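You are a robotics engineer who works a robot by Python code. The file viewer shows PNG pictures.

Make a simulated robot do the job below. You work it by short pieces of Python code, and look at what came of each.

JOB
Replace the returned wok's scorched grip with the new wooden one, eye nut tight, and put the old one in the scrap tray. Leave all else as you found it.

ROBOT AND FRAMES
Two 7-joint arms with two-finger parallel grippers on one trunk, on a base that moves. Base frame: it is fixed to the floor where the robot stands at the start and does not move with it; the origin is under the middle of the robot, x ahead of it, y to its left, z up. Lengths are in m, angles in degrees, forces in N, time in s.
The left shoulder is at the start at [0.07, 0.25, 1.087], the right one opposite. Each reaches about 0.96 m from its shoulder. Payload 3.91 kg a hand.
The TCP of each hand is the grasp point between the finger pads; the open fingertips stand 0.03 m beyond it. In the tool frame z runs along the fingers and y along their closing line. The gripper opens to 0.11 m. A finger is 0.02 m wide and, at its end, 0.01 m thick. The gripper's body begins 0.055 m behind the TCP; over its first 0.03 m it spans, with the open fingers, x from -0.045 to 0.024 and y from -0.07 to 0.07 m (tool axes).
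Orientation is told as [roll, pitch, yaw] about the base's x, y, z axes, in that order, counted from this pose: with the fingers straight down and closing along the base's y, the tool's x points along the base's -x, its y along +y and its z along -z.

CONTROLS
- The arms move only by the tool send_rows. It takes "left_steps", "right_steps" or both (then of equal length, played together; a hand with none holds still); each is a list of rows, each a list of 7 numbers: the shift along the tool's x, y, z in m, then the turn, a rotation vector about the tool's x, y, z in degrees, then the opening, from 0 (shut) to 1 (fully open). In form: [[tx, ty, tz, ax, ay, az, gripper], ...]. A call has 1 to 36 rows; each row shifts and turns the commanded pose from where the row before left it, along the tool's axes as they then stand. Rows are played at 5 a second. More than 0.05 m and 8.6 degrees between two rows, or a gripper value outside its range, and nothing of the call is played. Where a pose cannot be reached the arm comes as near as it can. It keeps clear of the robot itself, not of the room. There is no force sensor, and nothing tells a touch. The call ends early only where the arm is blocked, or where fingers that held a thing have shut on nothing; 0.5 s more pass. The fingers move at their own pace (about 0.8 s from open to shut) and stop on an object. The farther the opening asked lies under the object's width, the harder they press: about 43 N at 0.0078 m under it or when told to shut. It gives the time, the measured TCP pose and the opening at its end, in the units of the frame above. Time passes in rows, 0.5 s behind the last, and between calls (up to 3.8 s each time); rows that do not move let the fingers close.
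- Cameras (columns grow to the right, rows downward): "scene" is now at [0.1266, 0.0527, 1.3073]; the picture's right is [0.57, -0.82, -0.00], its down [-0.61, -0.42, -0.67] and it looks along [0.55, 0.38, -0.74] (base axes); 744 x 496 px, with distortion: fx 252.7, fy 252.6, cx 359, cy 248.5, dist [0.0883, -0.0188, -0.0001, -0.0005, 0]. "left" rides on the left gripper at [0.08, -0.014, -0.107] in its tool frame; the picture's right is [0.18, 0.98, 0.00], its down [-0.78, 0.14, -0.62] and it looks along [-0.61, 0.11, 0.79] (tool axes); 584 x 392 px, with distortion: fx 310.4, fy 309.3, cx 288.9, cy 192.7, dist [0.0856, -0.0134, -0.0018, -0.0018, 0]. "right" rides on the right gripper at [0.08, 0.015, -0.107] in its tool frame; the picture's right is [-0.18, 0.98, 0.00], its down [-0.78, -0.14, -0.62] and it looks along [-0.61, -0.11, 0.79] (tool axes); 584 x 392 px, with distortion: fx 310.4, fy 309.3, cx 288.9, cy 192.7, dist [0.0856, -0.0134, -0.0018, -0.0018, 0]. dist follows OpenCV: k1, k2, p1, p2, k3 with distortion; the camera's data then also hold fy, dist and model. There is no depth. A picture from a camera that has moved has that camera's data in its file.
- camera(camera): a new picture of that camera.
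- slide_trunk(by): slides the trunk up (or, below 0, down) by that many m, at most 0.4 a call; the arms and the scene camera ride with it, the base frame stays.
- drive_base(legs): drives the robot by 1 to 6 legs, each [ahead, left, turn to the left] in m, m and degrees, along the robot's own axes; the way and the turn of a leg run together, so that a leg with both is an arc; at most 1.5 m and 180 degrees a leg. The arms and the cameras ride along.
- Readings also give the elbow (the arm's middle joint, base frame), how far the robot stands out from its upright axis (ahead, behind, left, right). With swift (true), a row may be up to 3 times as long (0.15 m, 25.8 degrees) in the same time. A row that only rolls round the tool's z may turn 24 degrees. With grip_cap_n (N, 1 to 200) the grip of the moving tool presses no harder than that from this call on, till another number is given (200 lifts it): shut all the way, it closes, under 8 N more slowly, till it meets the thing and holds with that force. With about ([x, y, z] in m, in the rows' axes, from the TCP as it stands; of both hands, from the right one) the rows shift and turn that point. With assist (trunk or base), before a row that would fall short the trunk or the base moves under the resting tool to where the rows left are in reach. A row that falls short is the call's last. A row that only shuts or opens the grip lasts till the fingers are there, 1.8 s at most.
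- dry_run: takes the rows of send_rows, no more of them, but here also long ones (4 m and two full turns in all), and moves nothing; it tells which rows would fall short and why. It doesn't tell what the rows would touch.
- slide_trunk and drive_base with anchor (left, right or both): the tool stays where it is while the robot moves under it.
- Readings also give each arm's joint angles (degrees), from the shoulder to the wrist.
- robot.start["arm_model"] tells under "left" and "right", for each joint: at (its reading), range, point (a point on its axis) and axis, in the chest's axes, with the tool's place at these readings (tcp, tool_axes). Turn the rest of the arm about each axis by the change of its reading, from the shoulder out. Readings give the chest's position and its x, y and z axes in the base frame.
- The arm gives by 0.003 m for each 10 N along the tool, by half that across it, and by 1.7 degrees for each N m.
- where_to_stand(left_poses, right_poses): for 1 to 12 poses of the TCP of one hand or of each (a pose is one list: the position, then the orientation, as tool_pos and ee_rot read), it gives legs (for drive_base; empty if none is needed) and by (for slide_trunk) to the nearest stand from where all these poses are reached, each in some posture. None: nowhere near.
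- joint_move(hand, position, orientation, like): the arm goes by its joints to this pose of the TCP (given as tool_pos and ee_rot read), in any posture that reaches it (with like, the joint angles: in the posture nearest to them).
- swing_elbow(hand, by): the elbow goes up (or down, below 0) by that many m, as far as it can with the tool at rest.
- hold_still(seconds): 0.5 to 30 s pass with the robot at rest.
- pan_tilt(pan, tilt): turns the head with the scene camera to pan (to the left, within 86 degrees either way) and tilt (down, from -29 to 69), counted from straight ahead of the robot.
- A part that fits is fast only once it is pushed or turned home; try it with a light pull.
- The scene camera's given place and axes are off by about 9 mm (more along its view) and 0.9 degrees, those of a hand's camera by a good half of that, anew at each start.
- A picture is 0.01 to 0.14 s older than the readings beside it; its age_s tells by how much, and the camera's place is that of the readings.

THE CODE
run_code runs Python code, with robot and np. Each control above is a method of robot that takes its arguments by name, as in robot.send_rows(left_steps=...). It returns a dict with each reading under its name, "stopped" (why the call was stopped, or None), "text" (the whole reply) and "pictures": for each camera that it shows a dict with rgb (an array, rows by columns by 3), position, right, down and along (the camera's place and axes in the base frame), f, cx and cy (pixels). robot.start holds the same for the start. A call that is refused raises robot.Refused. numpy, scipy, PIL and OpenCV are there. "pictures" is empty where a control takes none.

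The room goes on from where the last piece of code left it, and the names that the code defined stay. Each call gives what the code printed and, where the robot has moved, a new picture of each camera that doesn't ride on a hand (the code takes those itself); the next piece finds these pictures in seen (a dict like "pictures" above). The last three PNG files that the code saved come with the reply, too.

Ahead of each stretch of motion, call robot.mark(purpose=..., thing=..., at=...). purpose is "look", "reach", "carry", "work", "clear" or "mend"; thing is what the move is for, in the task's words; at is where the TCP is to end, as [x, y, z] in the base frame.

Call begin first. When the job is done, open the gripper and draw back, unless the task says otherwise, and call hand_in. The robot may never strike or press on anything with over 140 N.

Request:
begin()

```text
The code runs in /workdir/runs/start0.
time_s: 0.0
left_tool_pos: [0.4295, 0.4964, 0.9887]
left_ee_rot: [0.0, 0.2, -0.1]
left_width: 0.11
left_joint angles: [29.2, 81.4, -8.5, 115.9, 92.2, -112.0, 29.1]
left_elbow: [0.118, 0.6444, 1.0416]
right_tool_pos: [0.5761, 0.0319, 1.0677]
right_ee_rot: [-0.2, 0.1, 0.0]
right_width: 0.1101
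right_joint angles: [95.1, 9.8, -70.5, 83.6, -87.1, 110.6, -104.8]
right_elbow: [0.4634, -0.2976, 1.1277]
trunk travel left (down, up): [-0.522, 0.418]
robot x, y, heading: [-0.0033, -0.0042, -0.1]
stands out: [0.625, 0.29, 0.723, 0.374]
chest position: [0.0037, 0.0024, 1.0871]
chest axes: [[1.0, 0.0, -0.0035], [0.0, 1.0, -0.0019], [0.0035, 0.0019, 1.0]]
head pan, tilt: [34.8, 47.5]
at 0 s; pictures: scene
```

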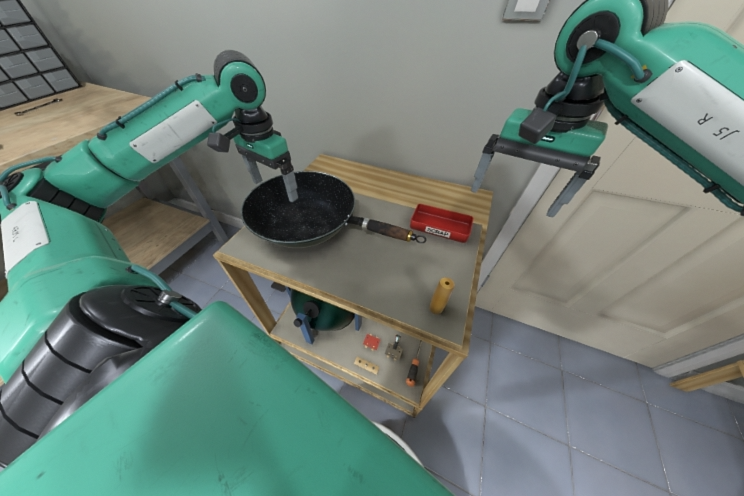

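```python
from PIL import Image
import cv2
print(robot.start.keys())
print(robot.start['text'])
print(robot.start['arm_model'])
P={}
for c in ['scene','left','right']:
    r=robot.camera(camera=c)
    p=r['pictures'][c]
    P[c]=p
    print(c,{k:v for k,v in p.items() if k!='rgb'})
    Image.fromarray(p['rgb']).save(c+'.png')
im=Image.fromarray(P['scene']['rgb']).crop((200,130,520,390)).resize((1280,1040),Image.LANCZOS); im.save('scene.png')
```

```text
dict_keys(['stopped', 'text', 'time_s', 'left_tool_pos', 'left_ee_rot', 'left_width', 'left_joint angles', 'left_elbow', 'right_tool_pos', 'right_ee_rot', 'right_width', 'right_joint angles', 'right_elbow', 'trunk travel left (down, up)', 'robot x, y, heading', 'stands out', 'chest position', 'chest axes', 'head pan, tilt', 'pictures', 'arm_model'])
time_s: 0.0
left_tool_pos: [0.4295, 0.4964, 0.9887]
left_ee_rot: [0.0, 0.2, -0.1]
left_width: 0.11
left_joint angles: [29.2, 81.4, -8.5, 115.9, 92.2, -112.0, 29.1]
left_elbow: [0.118, 0.6444, 1.0416]
right_tool_pos: [0.5761, 0.0319, 1.0677]
right_ee_rot: [-0.2, 0.1, 0.0]
right_width: 0.1101
right_joint angles: [95.1, 9.8, -70.5, 83.6, -87.1, 110.6, -104.8]
right_elbow: [0.4634, -0.2976, 1.1277]
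trunk travel left (down, up): [-0.522, 0.418]
robot x, y, heading: [-0.0033, -0.0042, -0.1]
stands out: [0.625, 0.29, 0.723, 0.374]
chest position: [0.0037, 0.0024, 1.0871]
chest axes: [[1.0, 0.0, -0.0035], [0.0, 1.0, -0.0019], [0.0035, 0.0019, 1.0]]
head pan, tilt: [34.8, 47.5]
{'left': {'at': [29.18, 81.44, -8.54, 115.9, 92.21, -111.95, 29.14], 'range': [[-66.0, 170.0], [-23.0, 147.0], [-147.0, 147.0], [2.0, 144.0], [-164.0, 164.0], [-115.0, 115.0], [-172.0, 172.0]], 'point': [[0.0662, 0.1723, 0.0009], [0.0662, 0.2479, 0.001], [0.075, 0.3666, -0.0143], [0.1141, 0.6431, -0.043], [0.2193, 0.6071, 0.0025], [0.4226, 0.4933, 0.0974], [0.4229, 0.4934, 0.0424]], 'axis': [[0.0, -1.0, -0.0019], [0.8714, -0.0009, 0.4906], [-0.073, -0.9891, 0.1278], [0.3503, -0.1454, -0.9253], [-0.8081, 0.4526, -0.3771], [-0.4867, -0.8735, -0.0053], [-0.0057, -0.0029, 1.0]], 'slides': [False, False, False, False, False, False, False], 'tcp': [0.4237, 0.4938, -0.0926], 'tool_axes': [[-1.0, -0.0002, -0.0057], [-0.0002, 1.0, 0.0029], [0.0057, 0.0029, -1.0]]}, 'right': {'at': [95.12, 9.82, -70.53, 83.6, -87.13, 110.64, -104.85], 'range': [[-66.0, 170.0], [-23.0, 147.0], [-147.0, 147.0], [2.0, 144.0], [-164.0, 164.0], [-115.0, 115.0], [-172.0, 172.0]], 'point': [[0.0662, -0.1765, 0.0002], [0.0662, -0.2521, 0.0001], [0.184, -0.2725, 0.011], [0.4613, -0.3018, 0.0435], [0.5086, -0.2003, 0.0867], [0.5684, 0.0271, 0.1764], [0.5687, 0.0272, 0.1214]], 'axis': [[0.0, -1.0, -0.0019], [0.0927, 0.0019, -0.9957], [0.9811, -0.1707, 0.091], [-0.144, -0.3301, 0.9329], [0.2377, 0.9036, 0.3564], [-0.9666, 0.2562, -0.0049], [0.0058, 0.0027, -1.0]], 'slides': [False, False, False, False, False, False, False], 'tcp': [0.5695, 0.0276, -0.0136], 'tool_axes': [[-1.0, 0.0, -0.0058], [0.0, 1.0, 0.0027], [0.0058, 0.0027, -1.0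]]}}
scene {'position': array([0.1266, 0.0527, 1.3073]), 'right': array([ 5.711e-01, -8.209e-01, -4.000e-04]), 'down': array([-0.6076, -0.4223, -0.6727]), 'along': array([ 0.552 ,  0.3844, -0.74  ]), 'f': 252.7, 'cx': 359.0, 'cy': 248.5, 'fy': 252.6, 'dist': array([ 0.0883, -0.0188, -0.0001, -0.0005,  0.    ]), 'model': 'radial', 'age_s': 0.023}
left {'position': array([0.3506, 0.483 , 1.0971]), 'right': array([-0.1778,  0.9841, -0.0013]), 'down': array([0.7771, 0.1413, 0.6133]), 'along': array([ 0.6037,  0.108 , -0.7899]), 'f': 310.4, 'cx': 288.9, 'cy': 192.7, 'fy': 309.3, 'dist': array([ 0.0856, -0.0134, -0.0018, -0.0018,  0.    ]), 'model': 'radial', 'age_s': 0.038}
right {'position': array([0.4967, 0.0467, 1.1784]), 'right': array([ 0.1778,  0.9841, -0.0012]), 'down': array([ 0.7763, -0.1394,  0.6148]), 'along': array([ 0.6049, -0.1103, -0.7887]), 'f': 310.4, 'cx': 288.9, 'cy': 192.7, 'fy': 309.3, 'dist': array([ 0.0856, -0.0134, -0.0018, -0.0018,  0.    ]), 'model': 'radial', 'age_s': 0.043}
at 0 s; pictures: left.png, right.png, scene.png
```

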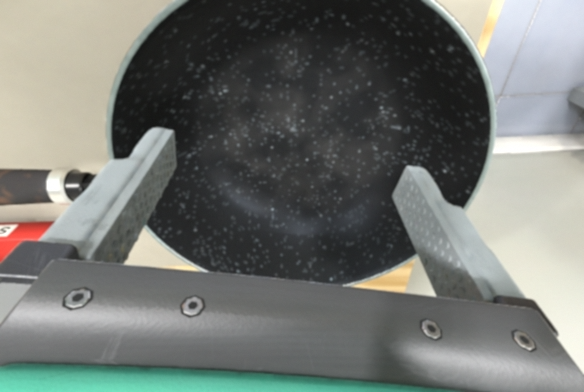

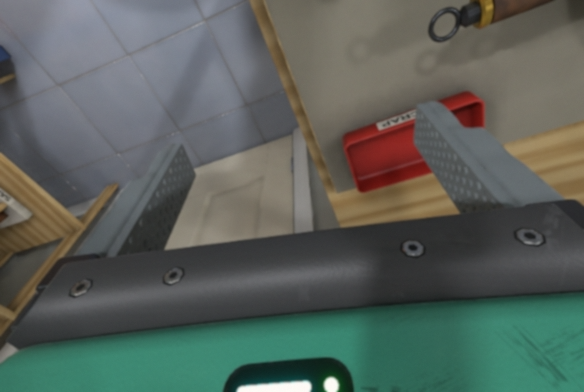

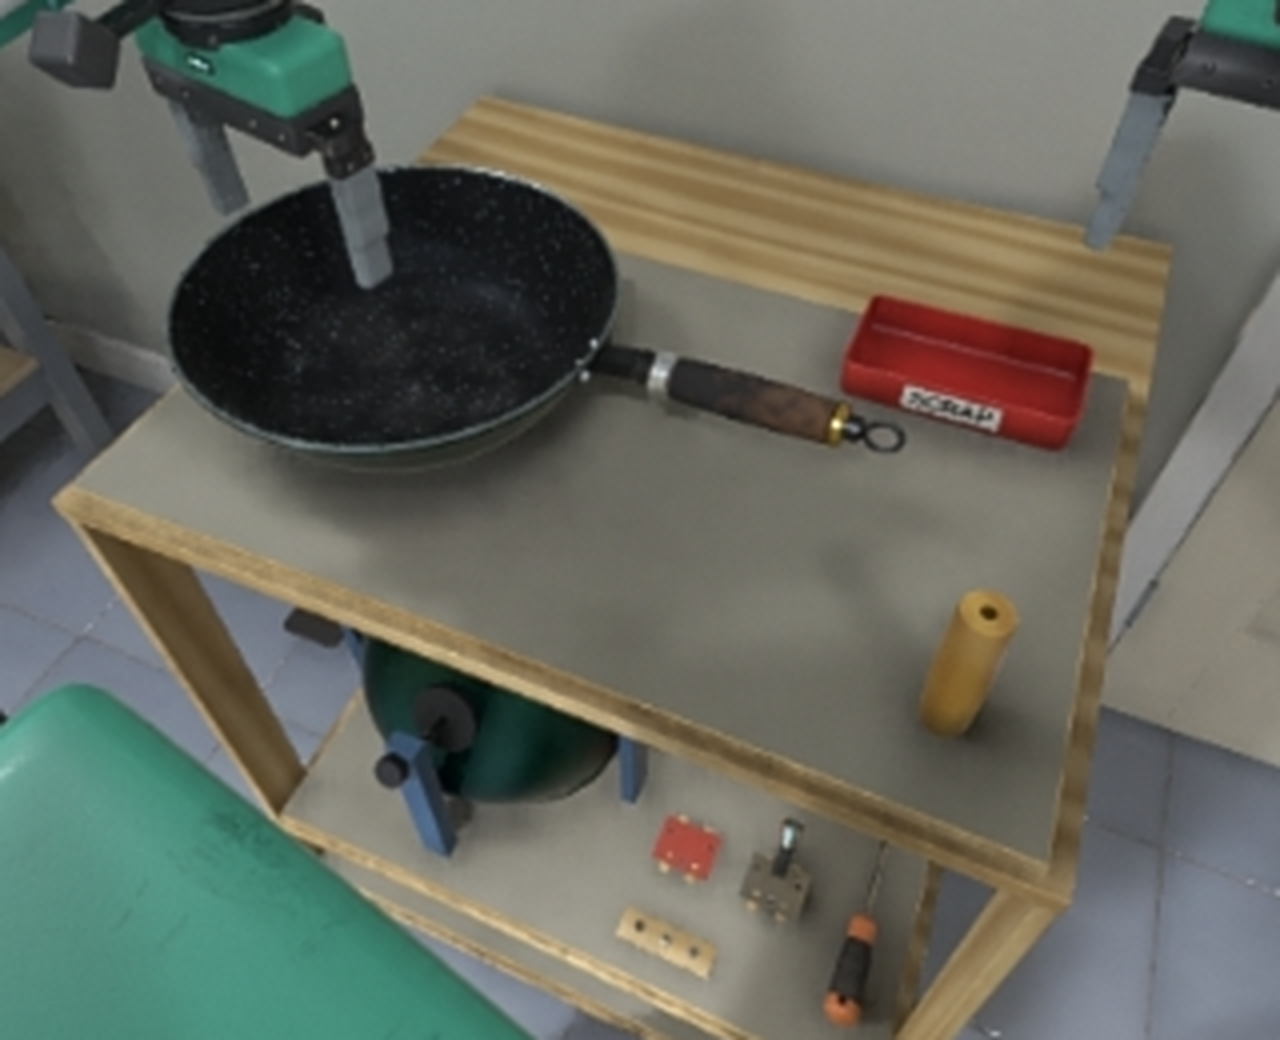

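```python
from scipy.spatial.transform import Rotation as Rot
def Kd(p): return np.array([[p['f'],0,p['cx']],[0,p['fy'],p['cy']],[0,0,1.]]), np.array(p['dist'],float)
def Rc(p):
    M=np.stack([p['right'],p['down'],p['along']],1)
    u,s,vt=np.linalg.svd(M); return u@vt
def ray(p,uv):
    K,d=Kd(p)
    x=cv2.undistortPointsIter(np.array([[uv]],float),K,d,None,None,(3,100,1e-10))[0,0]
    v=Rc(p)@np.array([x[0],x[1],1.]); return np.array(p['position'],float), v/np.linalg.norm(v)
def proj(p,X):
    K,d=Kd(p); X=np.atleast_2d(np.array(X,float))
    Xc=(X-p['position'])@Rc(p)
    return cv2.projectPoints(Xc,np.zeros(3),np.zeros(3),K,d)[0][:,0]
def onz(p,uv,z):
    o,v=ray(p,uv); return o+v*(z-o[2])/v[2]
def tri(*obs):
    A=np.zeros((3,3));b=np.zeros(3);rs=[]
    for p,uv in obs:
        o,v=ray(p,uv);M=np.eye(3)-np.outer(v,v);A+=M;b+=M@o;rs.append((o,M))
    X=np.linalg.solve(A,b); return X,[round(float(np.linalg.norm(M@(X-o))),4) for o,M in rs]
from PIL import ImageDraw
def crop(p,box,name,s=None,grid=10,pts=None,gamma=1.0):
    rgb=p['rgb']
    if gamma!=1: rgb=(255*(rgb/255.)**gamma).astype(np.uint8)
    x0,y0,x1,y1=box
    s=s or int(1200/max(x1-x0,y1-y0))
    im=Image.fromarray(rgb).crop(box).resize(((x1-x0)*s,(y1-y0)*s),Image.BICUBIC)
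    d=ImageDraw.Draw(im)
    for x in range((x0//grid+1)*grid,x1,grid):
        X=(x-x0+.5)*s; d.line([X,0,X,8],fill=(255,255,0)); d.text((X+2,8),str(x),fill=(255,255,0))
        for y in range((y0//grid+1)*grid,y1,grid):
            Y=(y-y0+.5)*s; d.ellipse([X-1,Y-1,X+1,Y+1],fill=(0,255,255))
    for y in range((y0//grid+1)*grid,y1,grid):
        Y=(y-y0+.5)*s; d.line([0,Y,8,Y],fill=(255,255,0)); d.text((10,Y-4),str(y),fill=(255,255,0))
    if pts is not None:
        for u,v in pts:
            X=(u-x0+.5)*s;Y=(v-y0+.5)*s; d.ellipse([X-2,Y-2,X+2,Y+2],fill=(255,0,255))
    im.save(name)
np.set_printoptions(precision=4,suppress=True)
crop(P['scene'],(335,195,480,255),'a.png',gamma=.8)
crop(P['right'],(410,0,584,70),'b.png',gamma=.7)
crop(P['left'],(0,140,130,250),'c.png',gamma=.8)
```

```text
at 0 s; pictures: a.png, b.png, c.png
```

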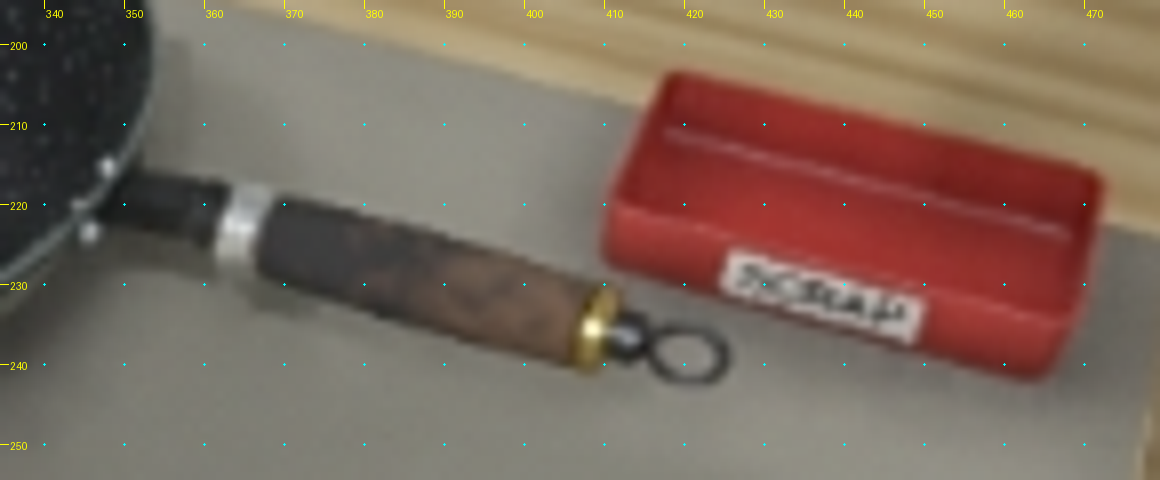

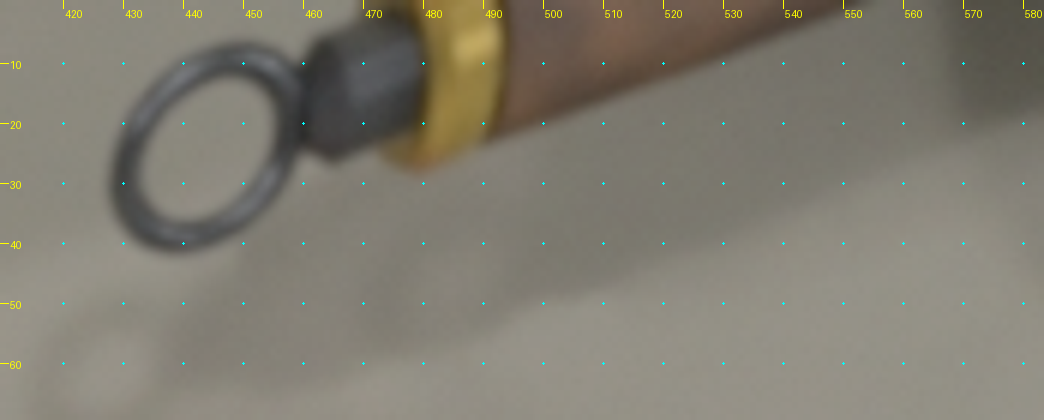

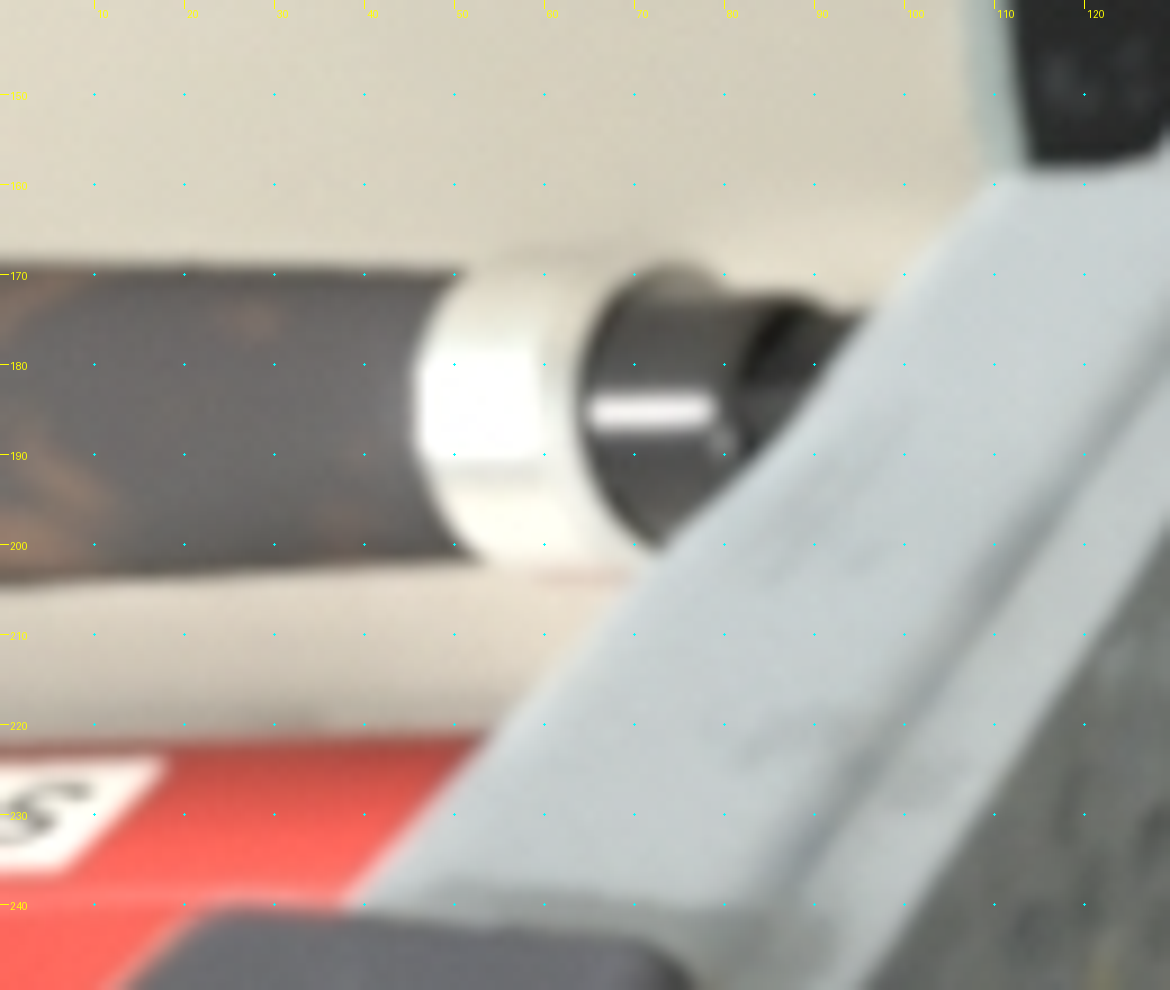

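```python
S,L,R=P['scene'],P['left'],P['right']
eye=tri((S,(420.5,238.8)),(R,(443.8,24)));print('eye',eye)
cap=tri((S,(408.7,235.8)),(R,(483.5,9)));print('cap',cap)
fer=tri((S,(365,223.3)),(L,(64.5,185)));print('fer',fer)
print('label S', tri((S,(427.5,229)),(L,(2,230))))
print('tray corner', tri((S,(472.5,217)),(R,(359,190))))
print('tray corner', tri((S,(468,234)),(R,(343,137))))
print('tray corner', tri((S,(410.5,219)),(R,(481,93))))
crop(R,(240,0,584,240),'a.png',gamma=.8,grid=20)
crop(S,(400,260,490,370),'b.png',gamma=.8)
crop(S,(205,160,375,290),'c.png',gamma=.7)
```

```text
eye (array([0.5812, 0.1785, 0.8506]), [0.0031, 0.0031])
cap (array([0.5765, 0.2099, 0.8486]), [0.0016, 0.0016])
fer (array([0.5446, 0.3211, 0.8676]), [0.0065, 0.0065])
label S (array([0.679 , 0.1955, 0.8106]), [0.0064, 0.0064])
tray corner (array([0.7997, 0.1046, 0.8024]), [0.0046, 0.0046])
tray corner (array([0.6901, 0.0865, 0.8293]), [0.0066, 0.0066])
tray corner (array([0.6738, 0.2466, 0.8135]), [0.005, 0.005])
at 0 s; pictures: a.png, b.png, c.png
```

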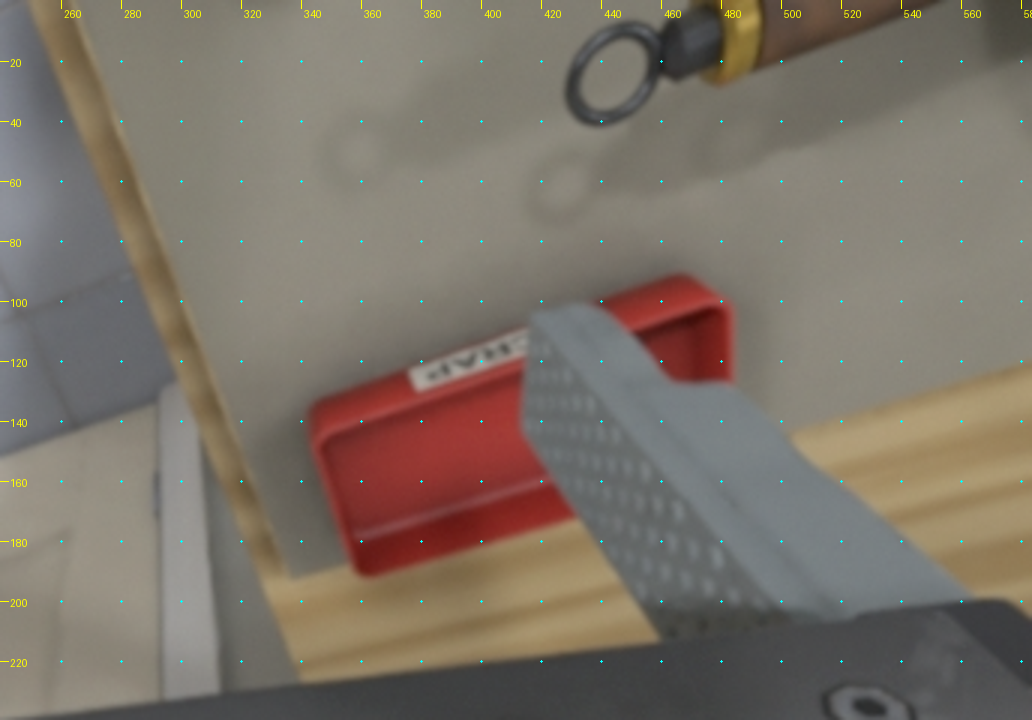

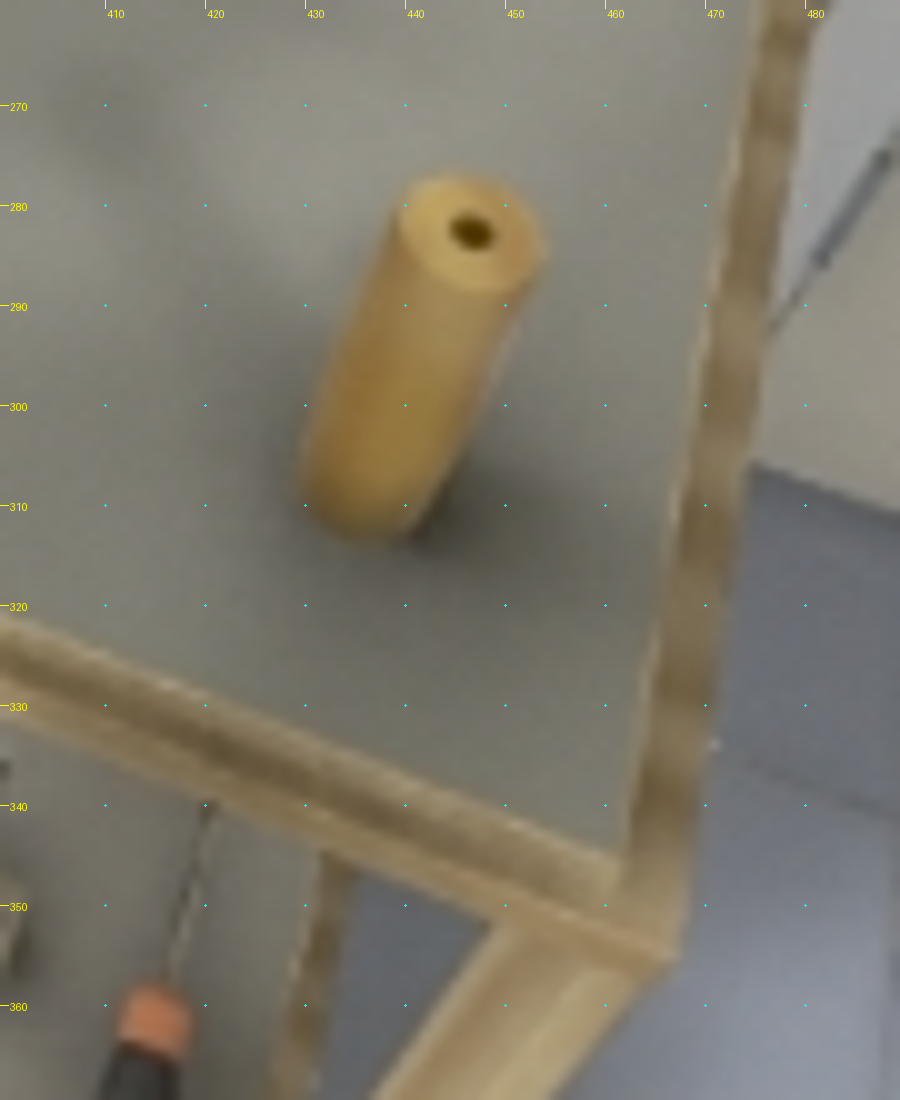

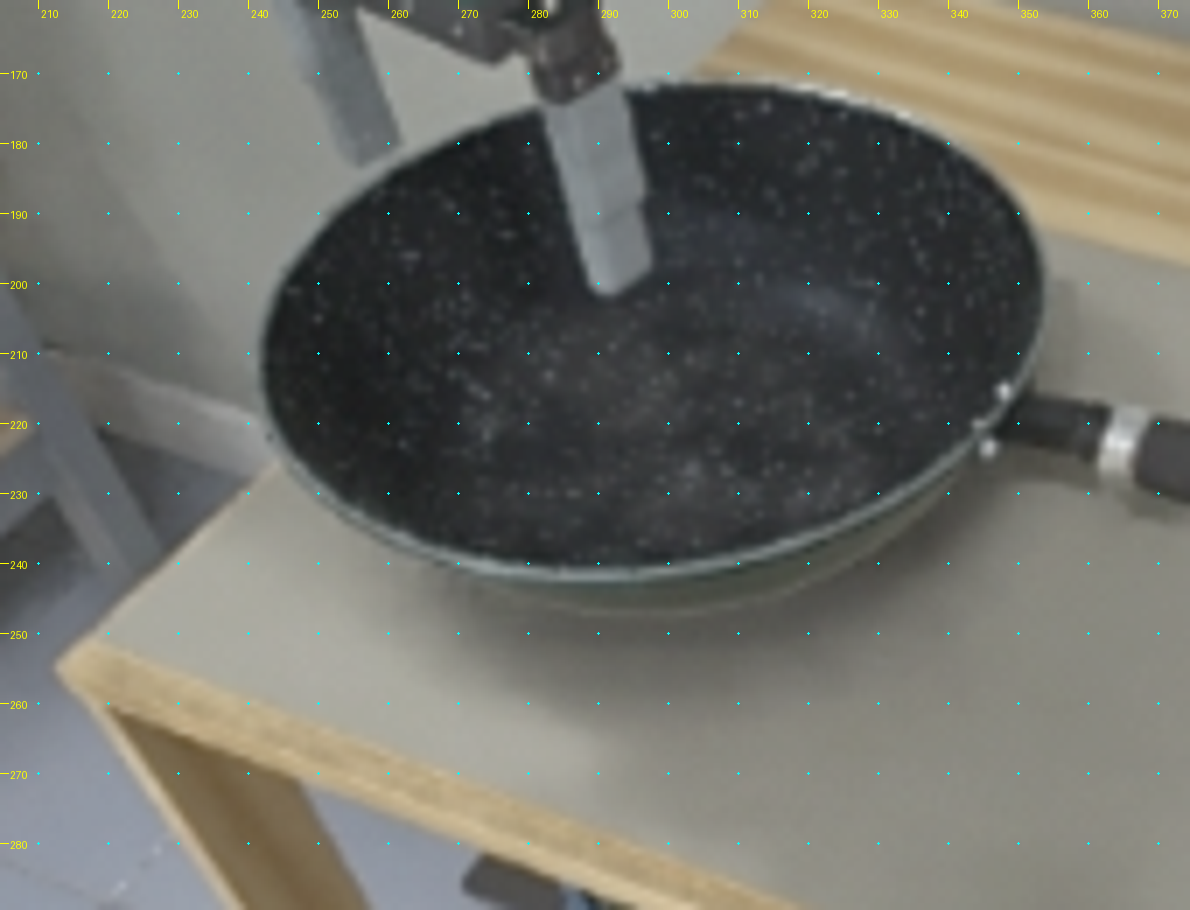

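```python
R0=np.diag([-1.,1,-1])
def rpy2R(rpy): return Rot.from_euler('xyz',rpy,degrees=True).as_matrix()@R0
def R2rpy(Rm): return Rot.from_matrix(Rm@R0.T).as_euler('xyz',degrees=True)
def pose(r,h): return np.array(r[h+'_tool_pos'],float), rpy2R(r[h+'_ee_rot'])
st=robot.start
def tips(r,h):
    p,Rm=pose(r,h); w=r[h+'_width']/2
    pts=[[x,s*(w+t),0.03] for s in (-1,1) for t in (0,0.01) for x in (-0.01,0.01)]
    return p+np.array(pts)@Rm.T
crop(L,(90,100,490,300),'a.png',grid=20,pts=proj(L,tips(st,'left')))
crop(R,(90,80,490,280),'b.png',grid=20,pts=proj(R,tips(st,'right')),gamma=.8)
crop(S,(230,100,630,240),'c.png',grid=20,pts=np.vstack([proj(S,tips(st,'left')),proj(S,tips(st,'right'))]))
print(tri((S,(481,225)),(R,(336,193))))
```

```text
(array([0.8302, 0.0735, 0.7631]), [0.0064, 0.0064])
at 0 s; pictures: a.png, b.png, c.png
```

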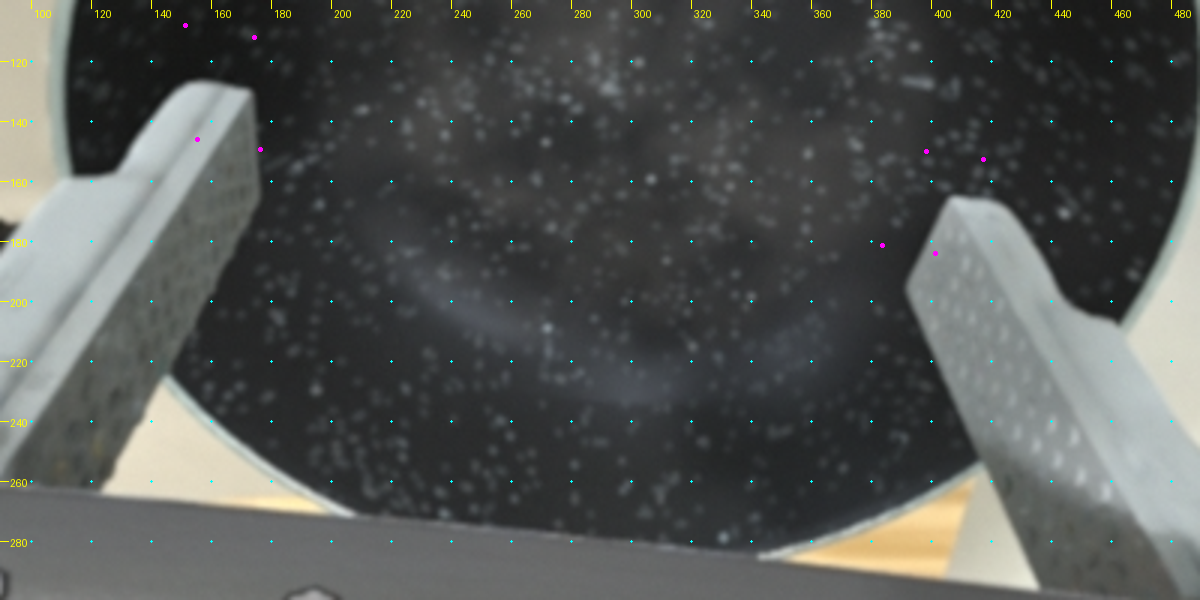

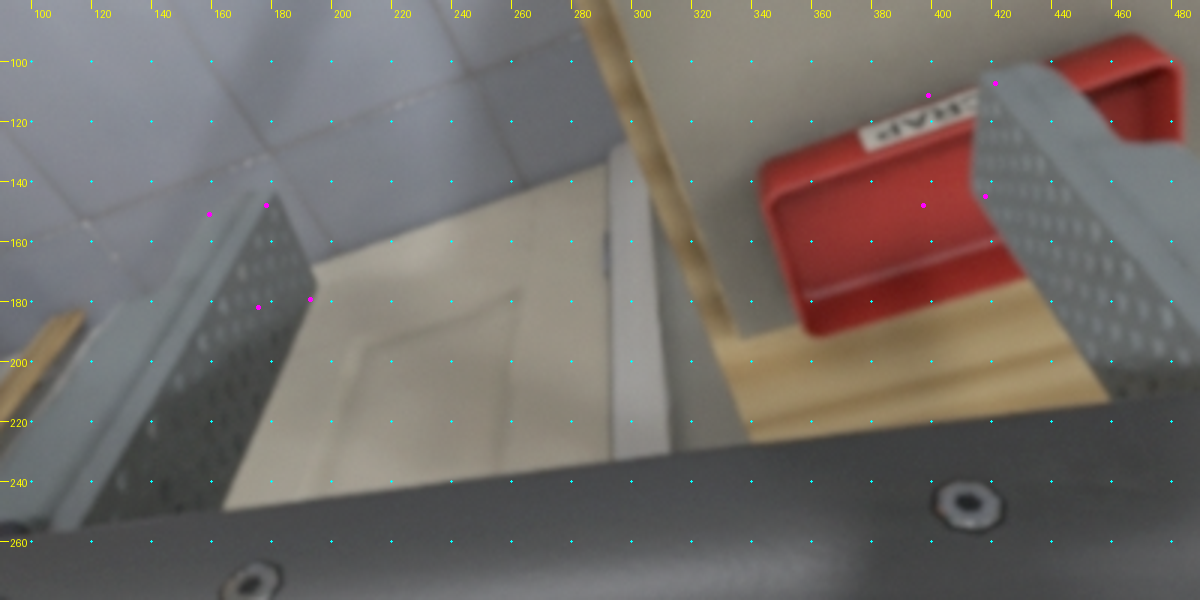

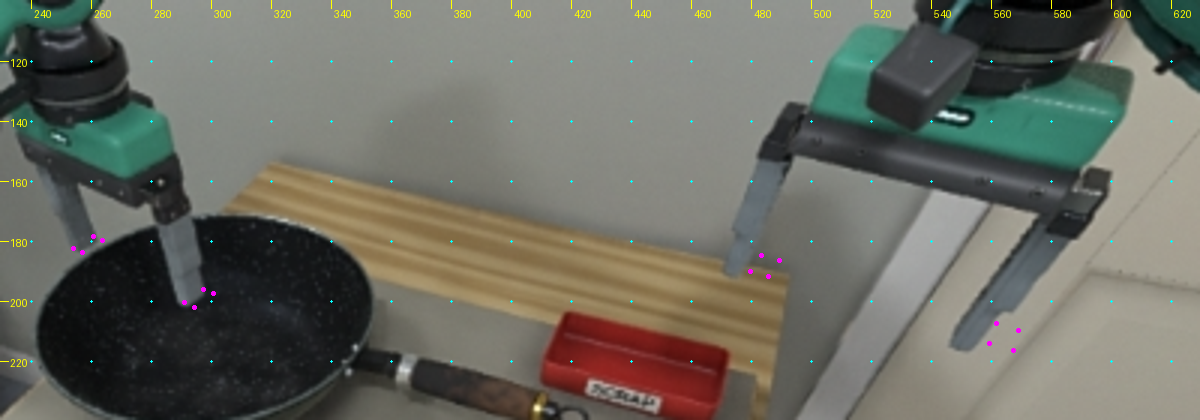

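```python
def mosaic(items,name,cols=2,size=600,gamma=1.0,grid=10):
    ims=[]
    for it in items:
        p,box=it[:2]; pts=it[2] if len(it)>2 else None
        s=int(size/max(box[2]-box[0],box[3]-box[1]))
        crop(p,box,'/tmp/_t.png',s=s,pts=pts,gamma=gamma,grid=grid); ims.append(Image.open('/tmp/_t.png').copy())
    rows=(len(ims)+cols-1)//cols
    M=Image.new('RGB',(cols*size,rows*size))
    for i,im in enumerate(ims): M.paste(im,((i%cols)*size,(i//cols)*size))
    M.save(name)
mosaic([(L,(135,118,195,178)),(L,(375,150,435,210)),(R,(155,132,215,192)),(R,(395,95,455,155))],'a.png')
mosaic([(S,(243,163,273,193)),(S,(278,180,308,210)),(S,(462,170,492,200)),(S,(538,195,568,225))],'b.png',grid=5)
```

```text
at 0 s; pictures: a.png, _t.png, b.png
```

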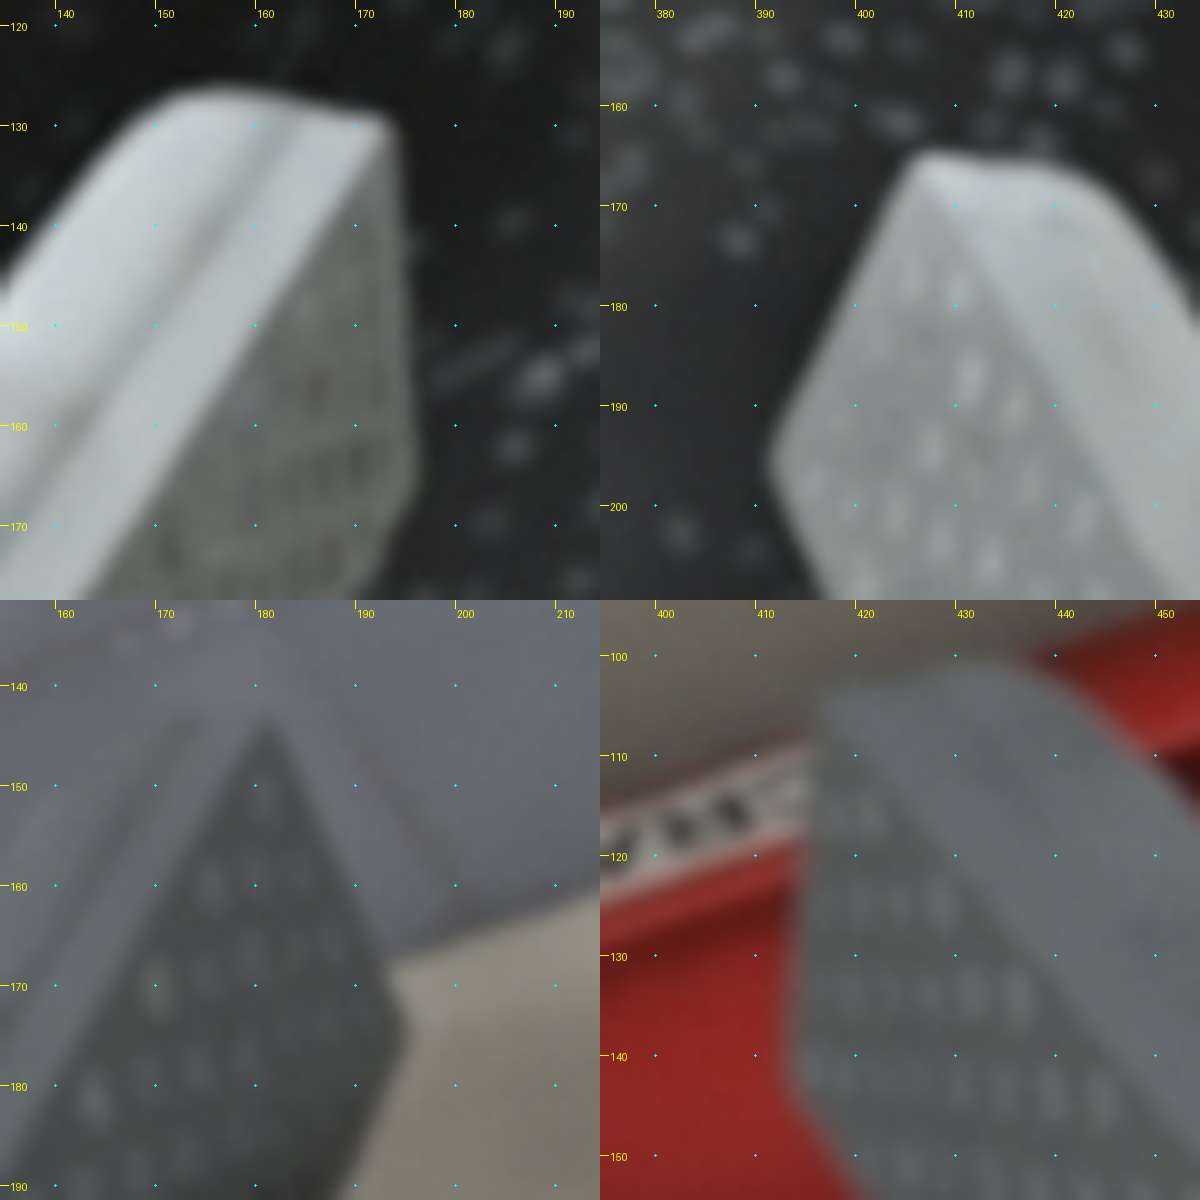

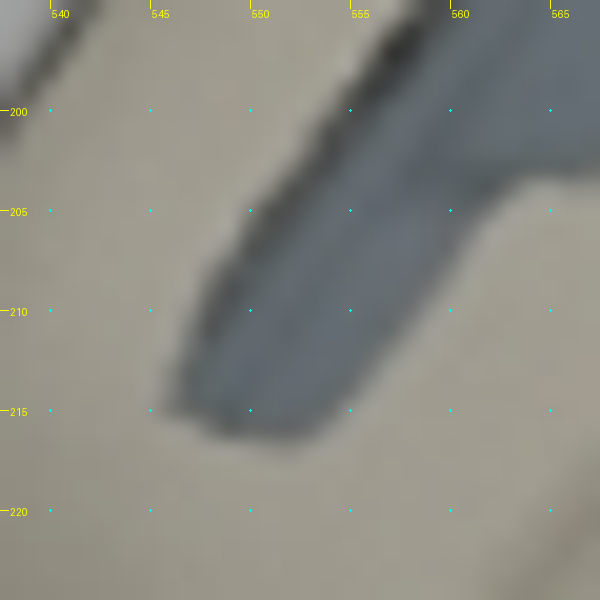

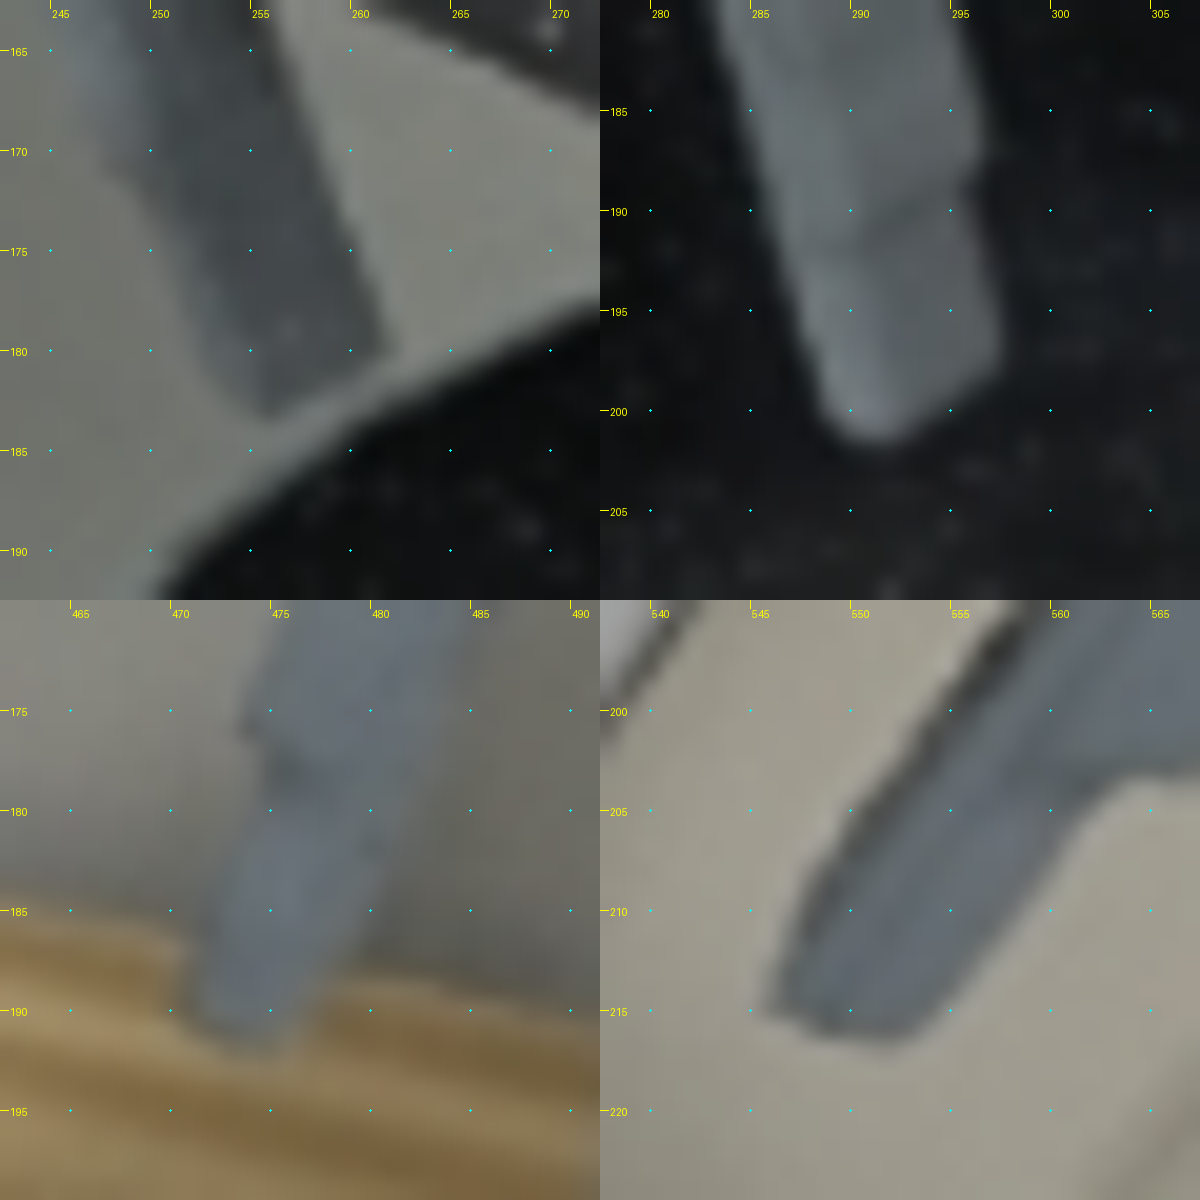

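```python
from scipy.optimize import least_squares
import io
def crop_im(p,box,s,pts=None,gamma=1.,grid=10):
    b=io.BytesIO(); b.name='x.bmp'; crop(p,box,b,s=s,pts=pts,gamma=gamma,grid=grid); b.seek(0); return Image.open(b).copy()
def mosaic(items,name,cols=2,size=600,gamma=1.0,grid=10):
    ims=[]
    for it in items:
        p,box=it[:2]; pts=it[2] if len(it)>2 else None
        s=int(size/max(box[2]-box[0],box[3]-box[1]))
        ims.append(crop_im(p,box,s,pts,gamma,grid))
    rows=(len(ims)+cols-1)//cols
    M=Image.new('RGB',(cols*size,rows*size))
    for i,im in enumerate(ims): M.paste(im,((i%cols)*size,(i//cols)*size))
    M.save(name)
for c in P: P[c]['cam']=c; P[c]['r']={k:v for k,v in st.items() if k not in('pictures','arm_model')}
CAL={c:np.zeros(6) for c in P}
def cor(p,cal=None):
    e=(cal or CAL)[p['cam']]
    M=Rc(p); q=dict(p); q['position']=np.array(p['position'])+M@e[:3]
    M2=M@Rot.from_rotvec(e[3:]).as_matrix()
    q['right'],q['down'],q['along']=M2.T; return q
def tp(p,h,x):
    a,b=pose(p['r'],h); return a+b@np.array(x,float)
KN=[] # (pic, X, uv, sigma)
for x,uv in [((.01,-.055,.03),(173.7,129.3)),((-.01,-.055,.03),(176.5,165.5)),((.01,.055,.03),(406,164.5)),((-.01,.055,.03),(391,196))]: KN.append((L,tp(L,'left',x),uv,.7))
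for x,uv in [((.01,-.055,.03),(181.3,142.5)),((-.01,-.055,.03),(195.6,174.5)),((.01,.055,.03),(416,104)),((-.01,.055,.03),(413,143))]: KN.append((R,tp(R,'right',x),uv,.7))
for x,uv in [((.01,.055,.03),(255.5,183.8)),((-.01,.055,.03),(262.3,180.2)),((.01,-.055,.03),(288.7,200.5)),((.01,-.065,.03),(292,202)),((-.01,-.065,.03),(298,198))]: KN.append((S,tp(S,'left',x),uv,1))
for x,uv in [((.01,.055,.03),(476.3,192.3)),((.01,.065,.03),(470.5,190.8)),((.01,-.055,.03),(545.5,215.2)),((.01,-.065,.03),(553,217))]: KN.append((S,tp(S,'right',x),uv,1))
TIE={'eye':[(S,(420.5,238.8),.5),(R,(443.8,24),.7)],
 'cap':[(S,(408.7,235.8),.7),(R,(483.5,9),2)],
 'fer':[(S,(365,223.3),.7),(L,(64.5,185),2)],
 'bc':[(S,(481,225),1.5),(R,(336,193),1.5)],
 'labTR':[(S,(450.3,231.7),.7),(R,(378.5,130),1)],
 'labBR':[(S,(448.7,238),.7),(R,(375.8,122.5),1)],
 'labTL':[(S,(425.5,225.5),.7),(L,(7,236.3),1)],
 'labBL':[(S,(424.3,231.3),.7),(L,(18.5,223.5),1)],
 }
# rim points by gradient search
def rimpts(p,c,rad,z,n=60,w=7):
    from scipy.ndimage import map_coordinates
    g=p['rgb'].astype(float).mean(2); out=[]
    cc=proj(cor(p),[c[0],c[1],z])[0]
    for a in np.linspace(0,2*np.pi,n,endpoint=False):
        uv=proj(cor(p),[c[0]+rad*np.cos(a),c[1]+rad*np.sin(a),z])[0]
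        out.append(uv)
    return np.array(out)
RIM=[(S,uv) for uv in [(241.7,212),(245,200),(250,192),(260,183.7),(270,178.5),(310,171.2),(320,172),(330,174.3),(340,179),(350,189),(353.8,200),(352,210),(340,225.3),(330,231.7),(320,236),(310,239.2),(290,241.5),(280,241),(270,239.2),(260,235.7),(250,229.3)]]
crop(L,(90,0,510,300),'a.png',grid=20)
def BA(verbose=True):
    names=list(TIE); cams=['scene','left','right']
    X0=[tri(*[(cor(o[0]),o[1]) for o in TIE[n]])[0] for n in names]
    x0=np.concatenate([CAL[c] for c in cams]+X0)
    def f(x,lab=None):
        cal={c:x[6*i:6*i+6] for i,c in enumerate(cams)}; res=[]; cache={}
        def C(p):
            if id(p) not in cache: cache[id(p)]=cor(p,cal)
            return cache[id(p)]
        for c in cams:
            k=1 if c=='scene' else .6
            res+=list(cal[c][:3]/(np.array([.005,.005,.009])*k))+list(cal[c][3:]/np.radians(.6*k))
        for p,X,uv,s in KN:
            e=proj(C(p),X)[0]-uv; res+=list(e/s)
            if lab is not None: lab.append(('kn',p['cam'],e.round(1)))
        for i,n in enumerate(names):
            for p,uv,s in TIE[n]:
                e=proj(C(p),x[18+3*i:21+3*i])[0]-uv; res+=list(e/s)
                if lab is not None: lab.append((n,p['cam'],e.round(1)))
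        return np.array(res)
    s=least_squares(f,x0,x_scale=.01,loss='soft_l1',f_scale=2)
    for i,c in enumerate(cams): CAL[c]=s.x[6*i:6*i+6]; print(c,CAL[c][:3]*1000,np.degrees(CAL[c][3:]))
    X={n:s.x[18+3*i:21+3*i] for i,n in enumerate(names)}
    lab=[];f(s.x,lab)
    if verbose: print(' | '.join(f'{a} {b[0]} {c}' for a,b,c in lab))
    for n in X: print(n,X[n])
    return X
X=BA()
```

```text
scene [  4.513   -1.3928 -16.2413] [-0.4108  0.4144  0.0788]
left [-1.2867 -8.2482  5.4517] [ 0.0378 -0.2143  0.3621]
right [-4.5843  1.0841  8.5162] [-0.1366  0.1392 -0.2332]
kn l [ 0.3 -0.6] | kn l [-0.1  0.2] | kn l [0.1 0.1] | kn l [-0.4  0.2] | kn r [-0.3 -0.4] | kn r [0.6 1.1] | kn r [ 0.  -0.4] | kn r [-0.6  0. ] | kn s [-0.1  0. ] | kn s [-0.4 -0.1] | kn s [-0.  -0.2] | kn s [-0.1 -0.1] | kn s [ 0.1 -0.4] | kn s [0.1 0.4] | kn s [0.4 0.1] | kn s [-0.1 -0.8] | kn s [-0.4 -0.4] | eye s [0.4 0.4] | eye r [0.3 0.1] | cap s [0. 0.] | cap r [0. 0.] | fer s [ 0.1 -0.1] | fer l [ 0.1 -0.4] | bc s [0.1 0.1] | bc r [ 0.1 -0. ] | labTR s [0.3 0.3] | labTR r [0.4 0.1] | labBR s [-0.4 -0.4] | labBR r [-0.5 -0.1] | labTL s [-0.1  0.2] | labTL l [-0.   0.2] | labBL s [-0.  0.] | labBL l [-0.  0.]
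eye [0.5838 0.1669 0.8527]
cap [0.5793 0.1987 0.8507]
fer [0.5485 0.3149 0.858 ]
bc [0.8234 0.0619 0.7734]
labTR [0.7025 0.1218 0.8078]
labBR [0.7037 0.1224 0.7834]
labTL [0.6898 0.1927 0.8048]
labBL [0.6892 0.1913 0.7828]
at 0 s; pictures: a.png
```

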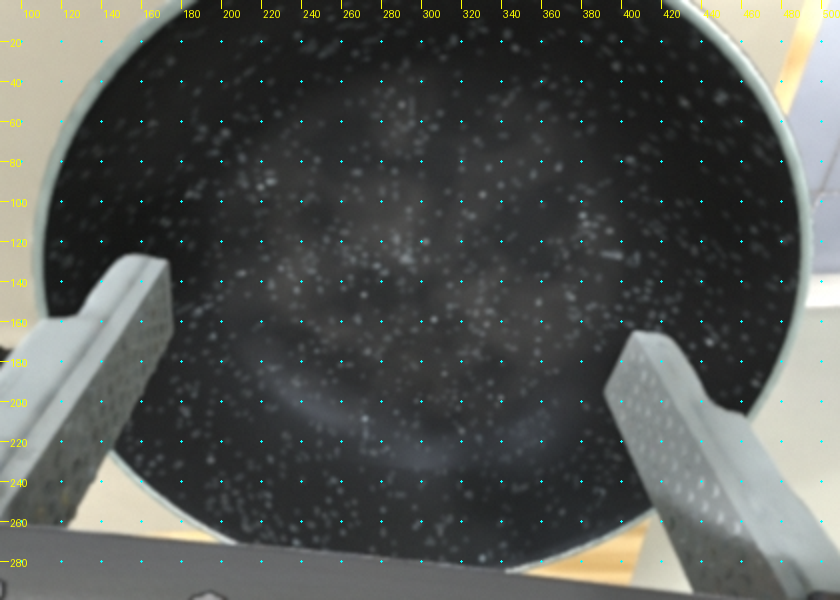

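```python
RIM+=[(L,uv) for uv in [(109,120),(112,91),(130,48),(160,14),(147,227),(180,256),(202,268.5),(360,281),(400,265),(491,140),(492,110),(480,66),(450,22),(470,199)]]
def f(x): return [np.linalg.norm(onz(cor(p),uv,x[2])[:2]-x[:2])-x[3] for p,uv in RIM]
s=least_squares(f,[.5,.5,.87,.16]);print('rim',s.x,np.abs(s.fun).max())
Sc=cor(S)
for z in (0.77,0.78):
    print(z,[onz(Sc,uv,z) for uv in [(212,254.5),(469,353),(488,226),(461.5,345.5)]])
    b=onz(Sc,(436,308.7),z); o,v=ray(Sc,(446.7,282.7)); t=(b[:2]-o[:2])@v[:2]/(v[:2]@v[:2]); print('new',b,o+t*v)
print('tray',[onz(Sc,uv,.812) for uv in [(410,219.5),(418,203),(473,216.5),(468,234)]])
print(np.linalg.norm(onz(Sc,(439.3,281),.89)-onz(Sc,(454.2,284.5),.89)))
Rcor=cor(R)
print([onz(Rcor,uv,.8527) for uv in [(427.7,30),(438,41.5),(459.5,18),(449,6.3)]])
```

```text
rim [0.5121 0.518  0.863  0.1578] 0.004606523331639273
0.77 [array([0.2776, 0.644 , 0.77  ]), array([ 0.4176, -0.0353,  0.77  ]), array([0.8351, 0.0435, 0.77  ]), array([ 0.4238, -0.0177,  0.77  ])]
new [0.4742 0.0601 0.77  ] [0.4741 0.0623 0.8776]
0.78 [array([0.2748, 0.6331, 0.78  ]), array([ 0.4122, -0.0339,  0.78  ]), array([0.8222, 0.0435, 0.78  ]), array([ 0.4183, -0.0165,  0.78  ])]
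new [0.4678 0.0598 0.78  ] [0.4677 0.062  0.8856]
tray [array([0.681 , 0.2399, 0.812 ]), array([0.7661, 0.2551, 0.812 ]), array([0.7982, 0.0916, 0.812 ]), array([0.717 , 0.0787, 0.812 ])]
0.02885213518540926
[array([0.5857, 0.1533, 0.8527]), array([0.5973, 0.1636, 0.8527]), array([0.5816, 0.1791, 0.8527]), array([0.5708, 0.1688, 0.8527])]
at 0 s; pictures: none, as the robot has not moved
```

```python
def box(h,p,xs,ys,zs): return np.array([tp(p,h,(x,y,z)) for x in xs for y in ys for z in zs])
crop(S,(465,50,635,225),'a.png',pts=proj(Sc,box('right',S,(-.045,.024),(-.07,.07),(-.055,-.085))),gamma=.7)
crop(S,(195,85,315,205),'b.png',pts=proj(Sc,box('left',S,(-.045,.024),(-.07,.07),(-.055,-.085))),gamma=.7)
```

```text
at 0 s; pictures: a.png, b.png
```

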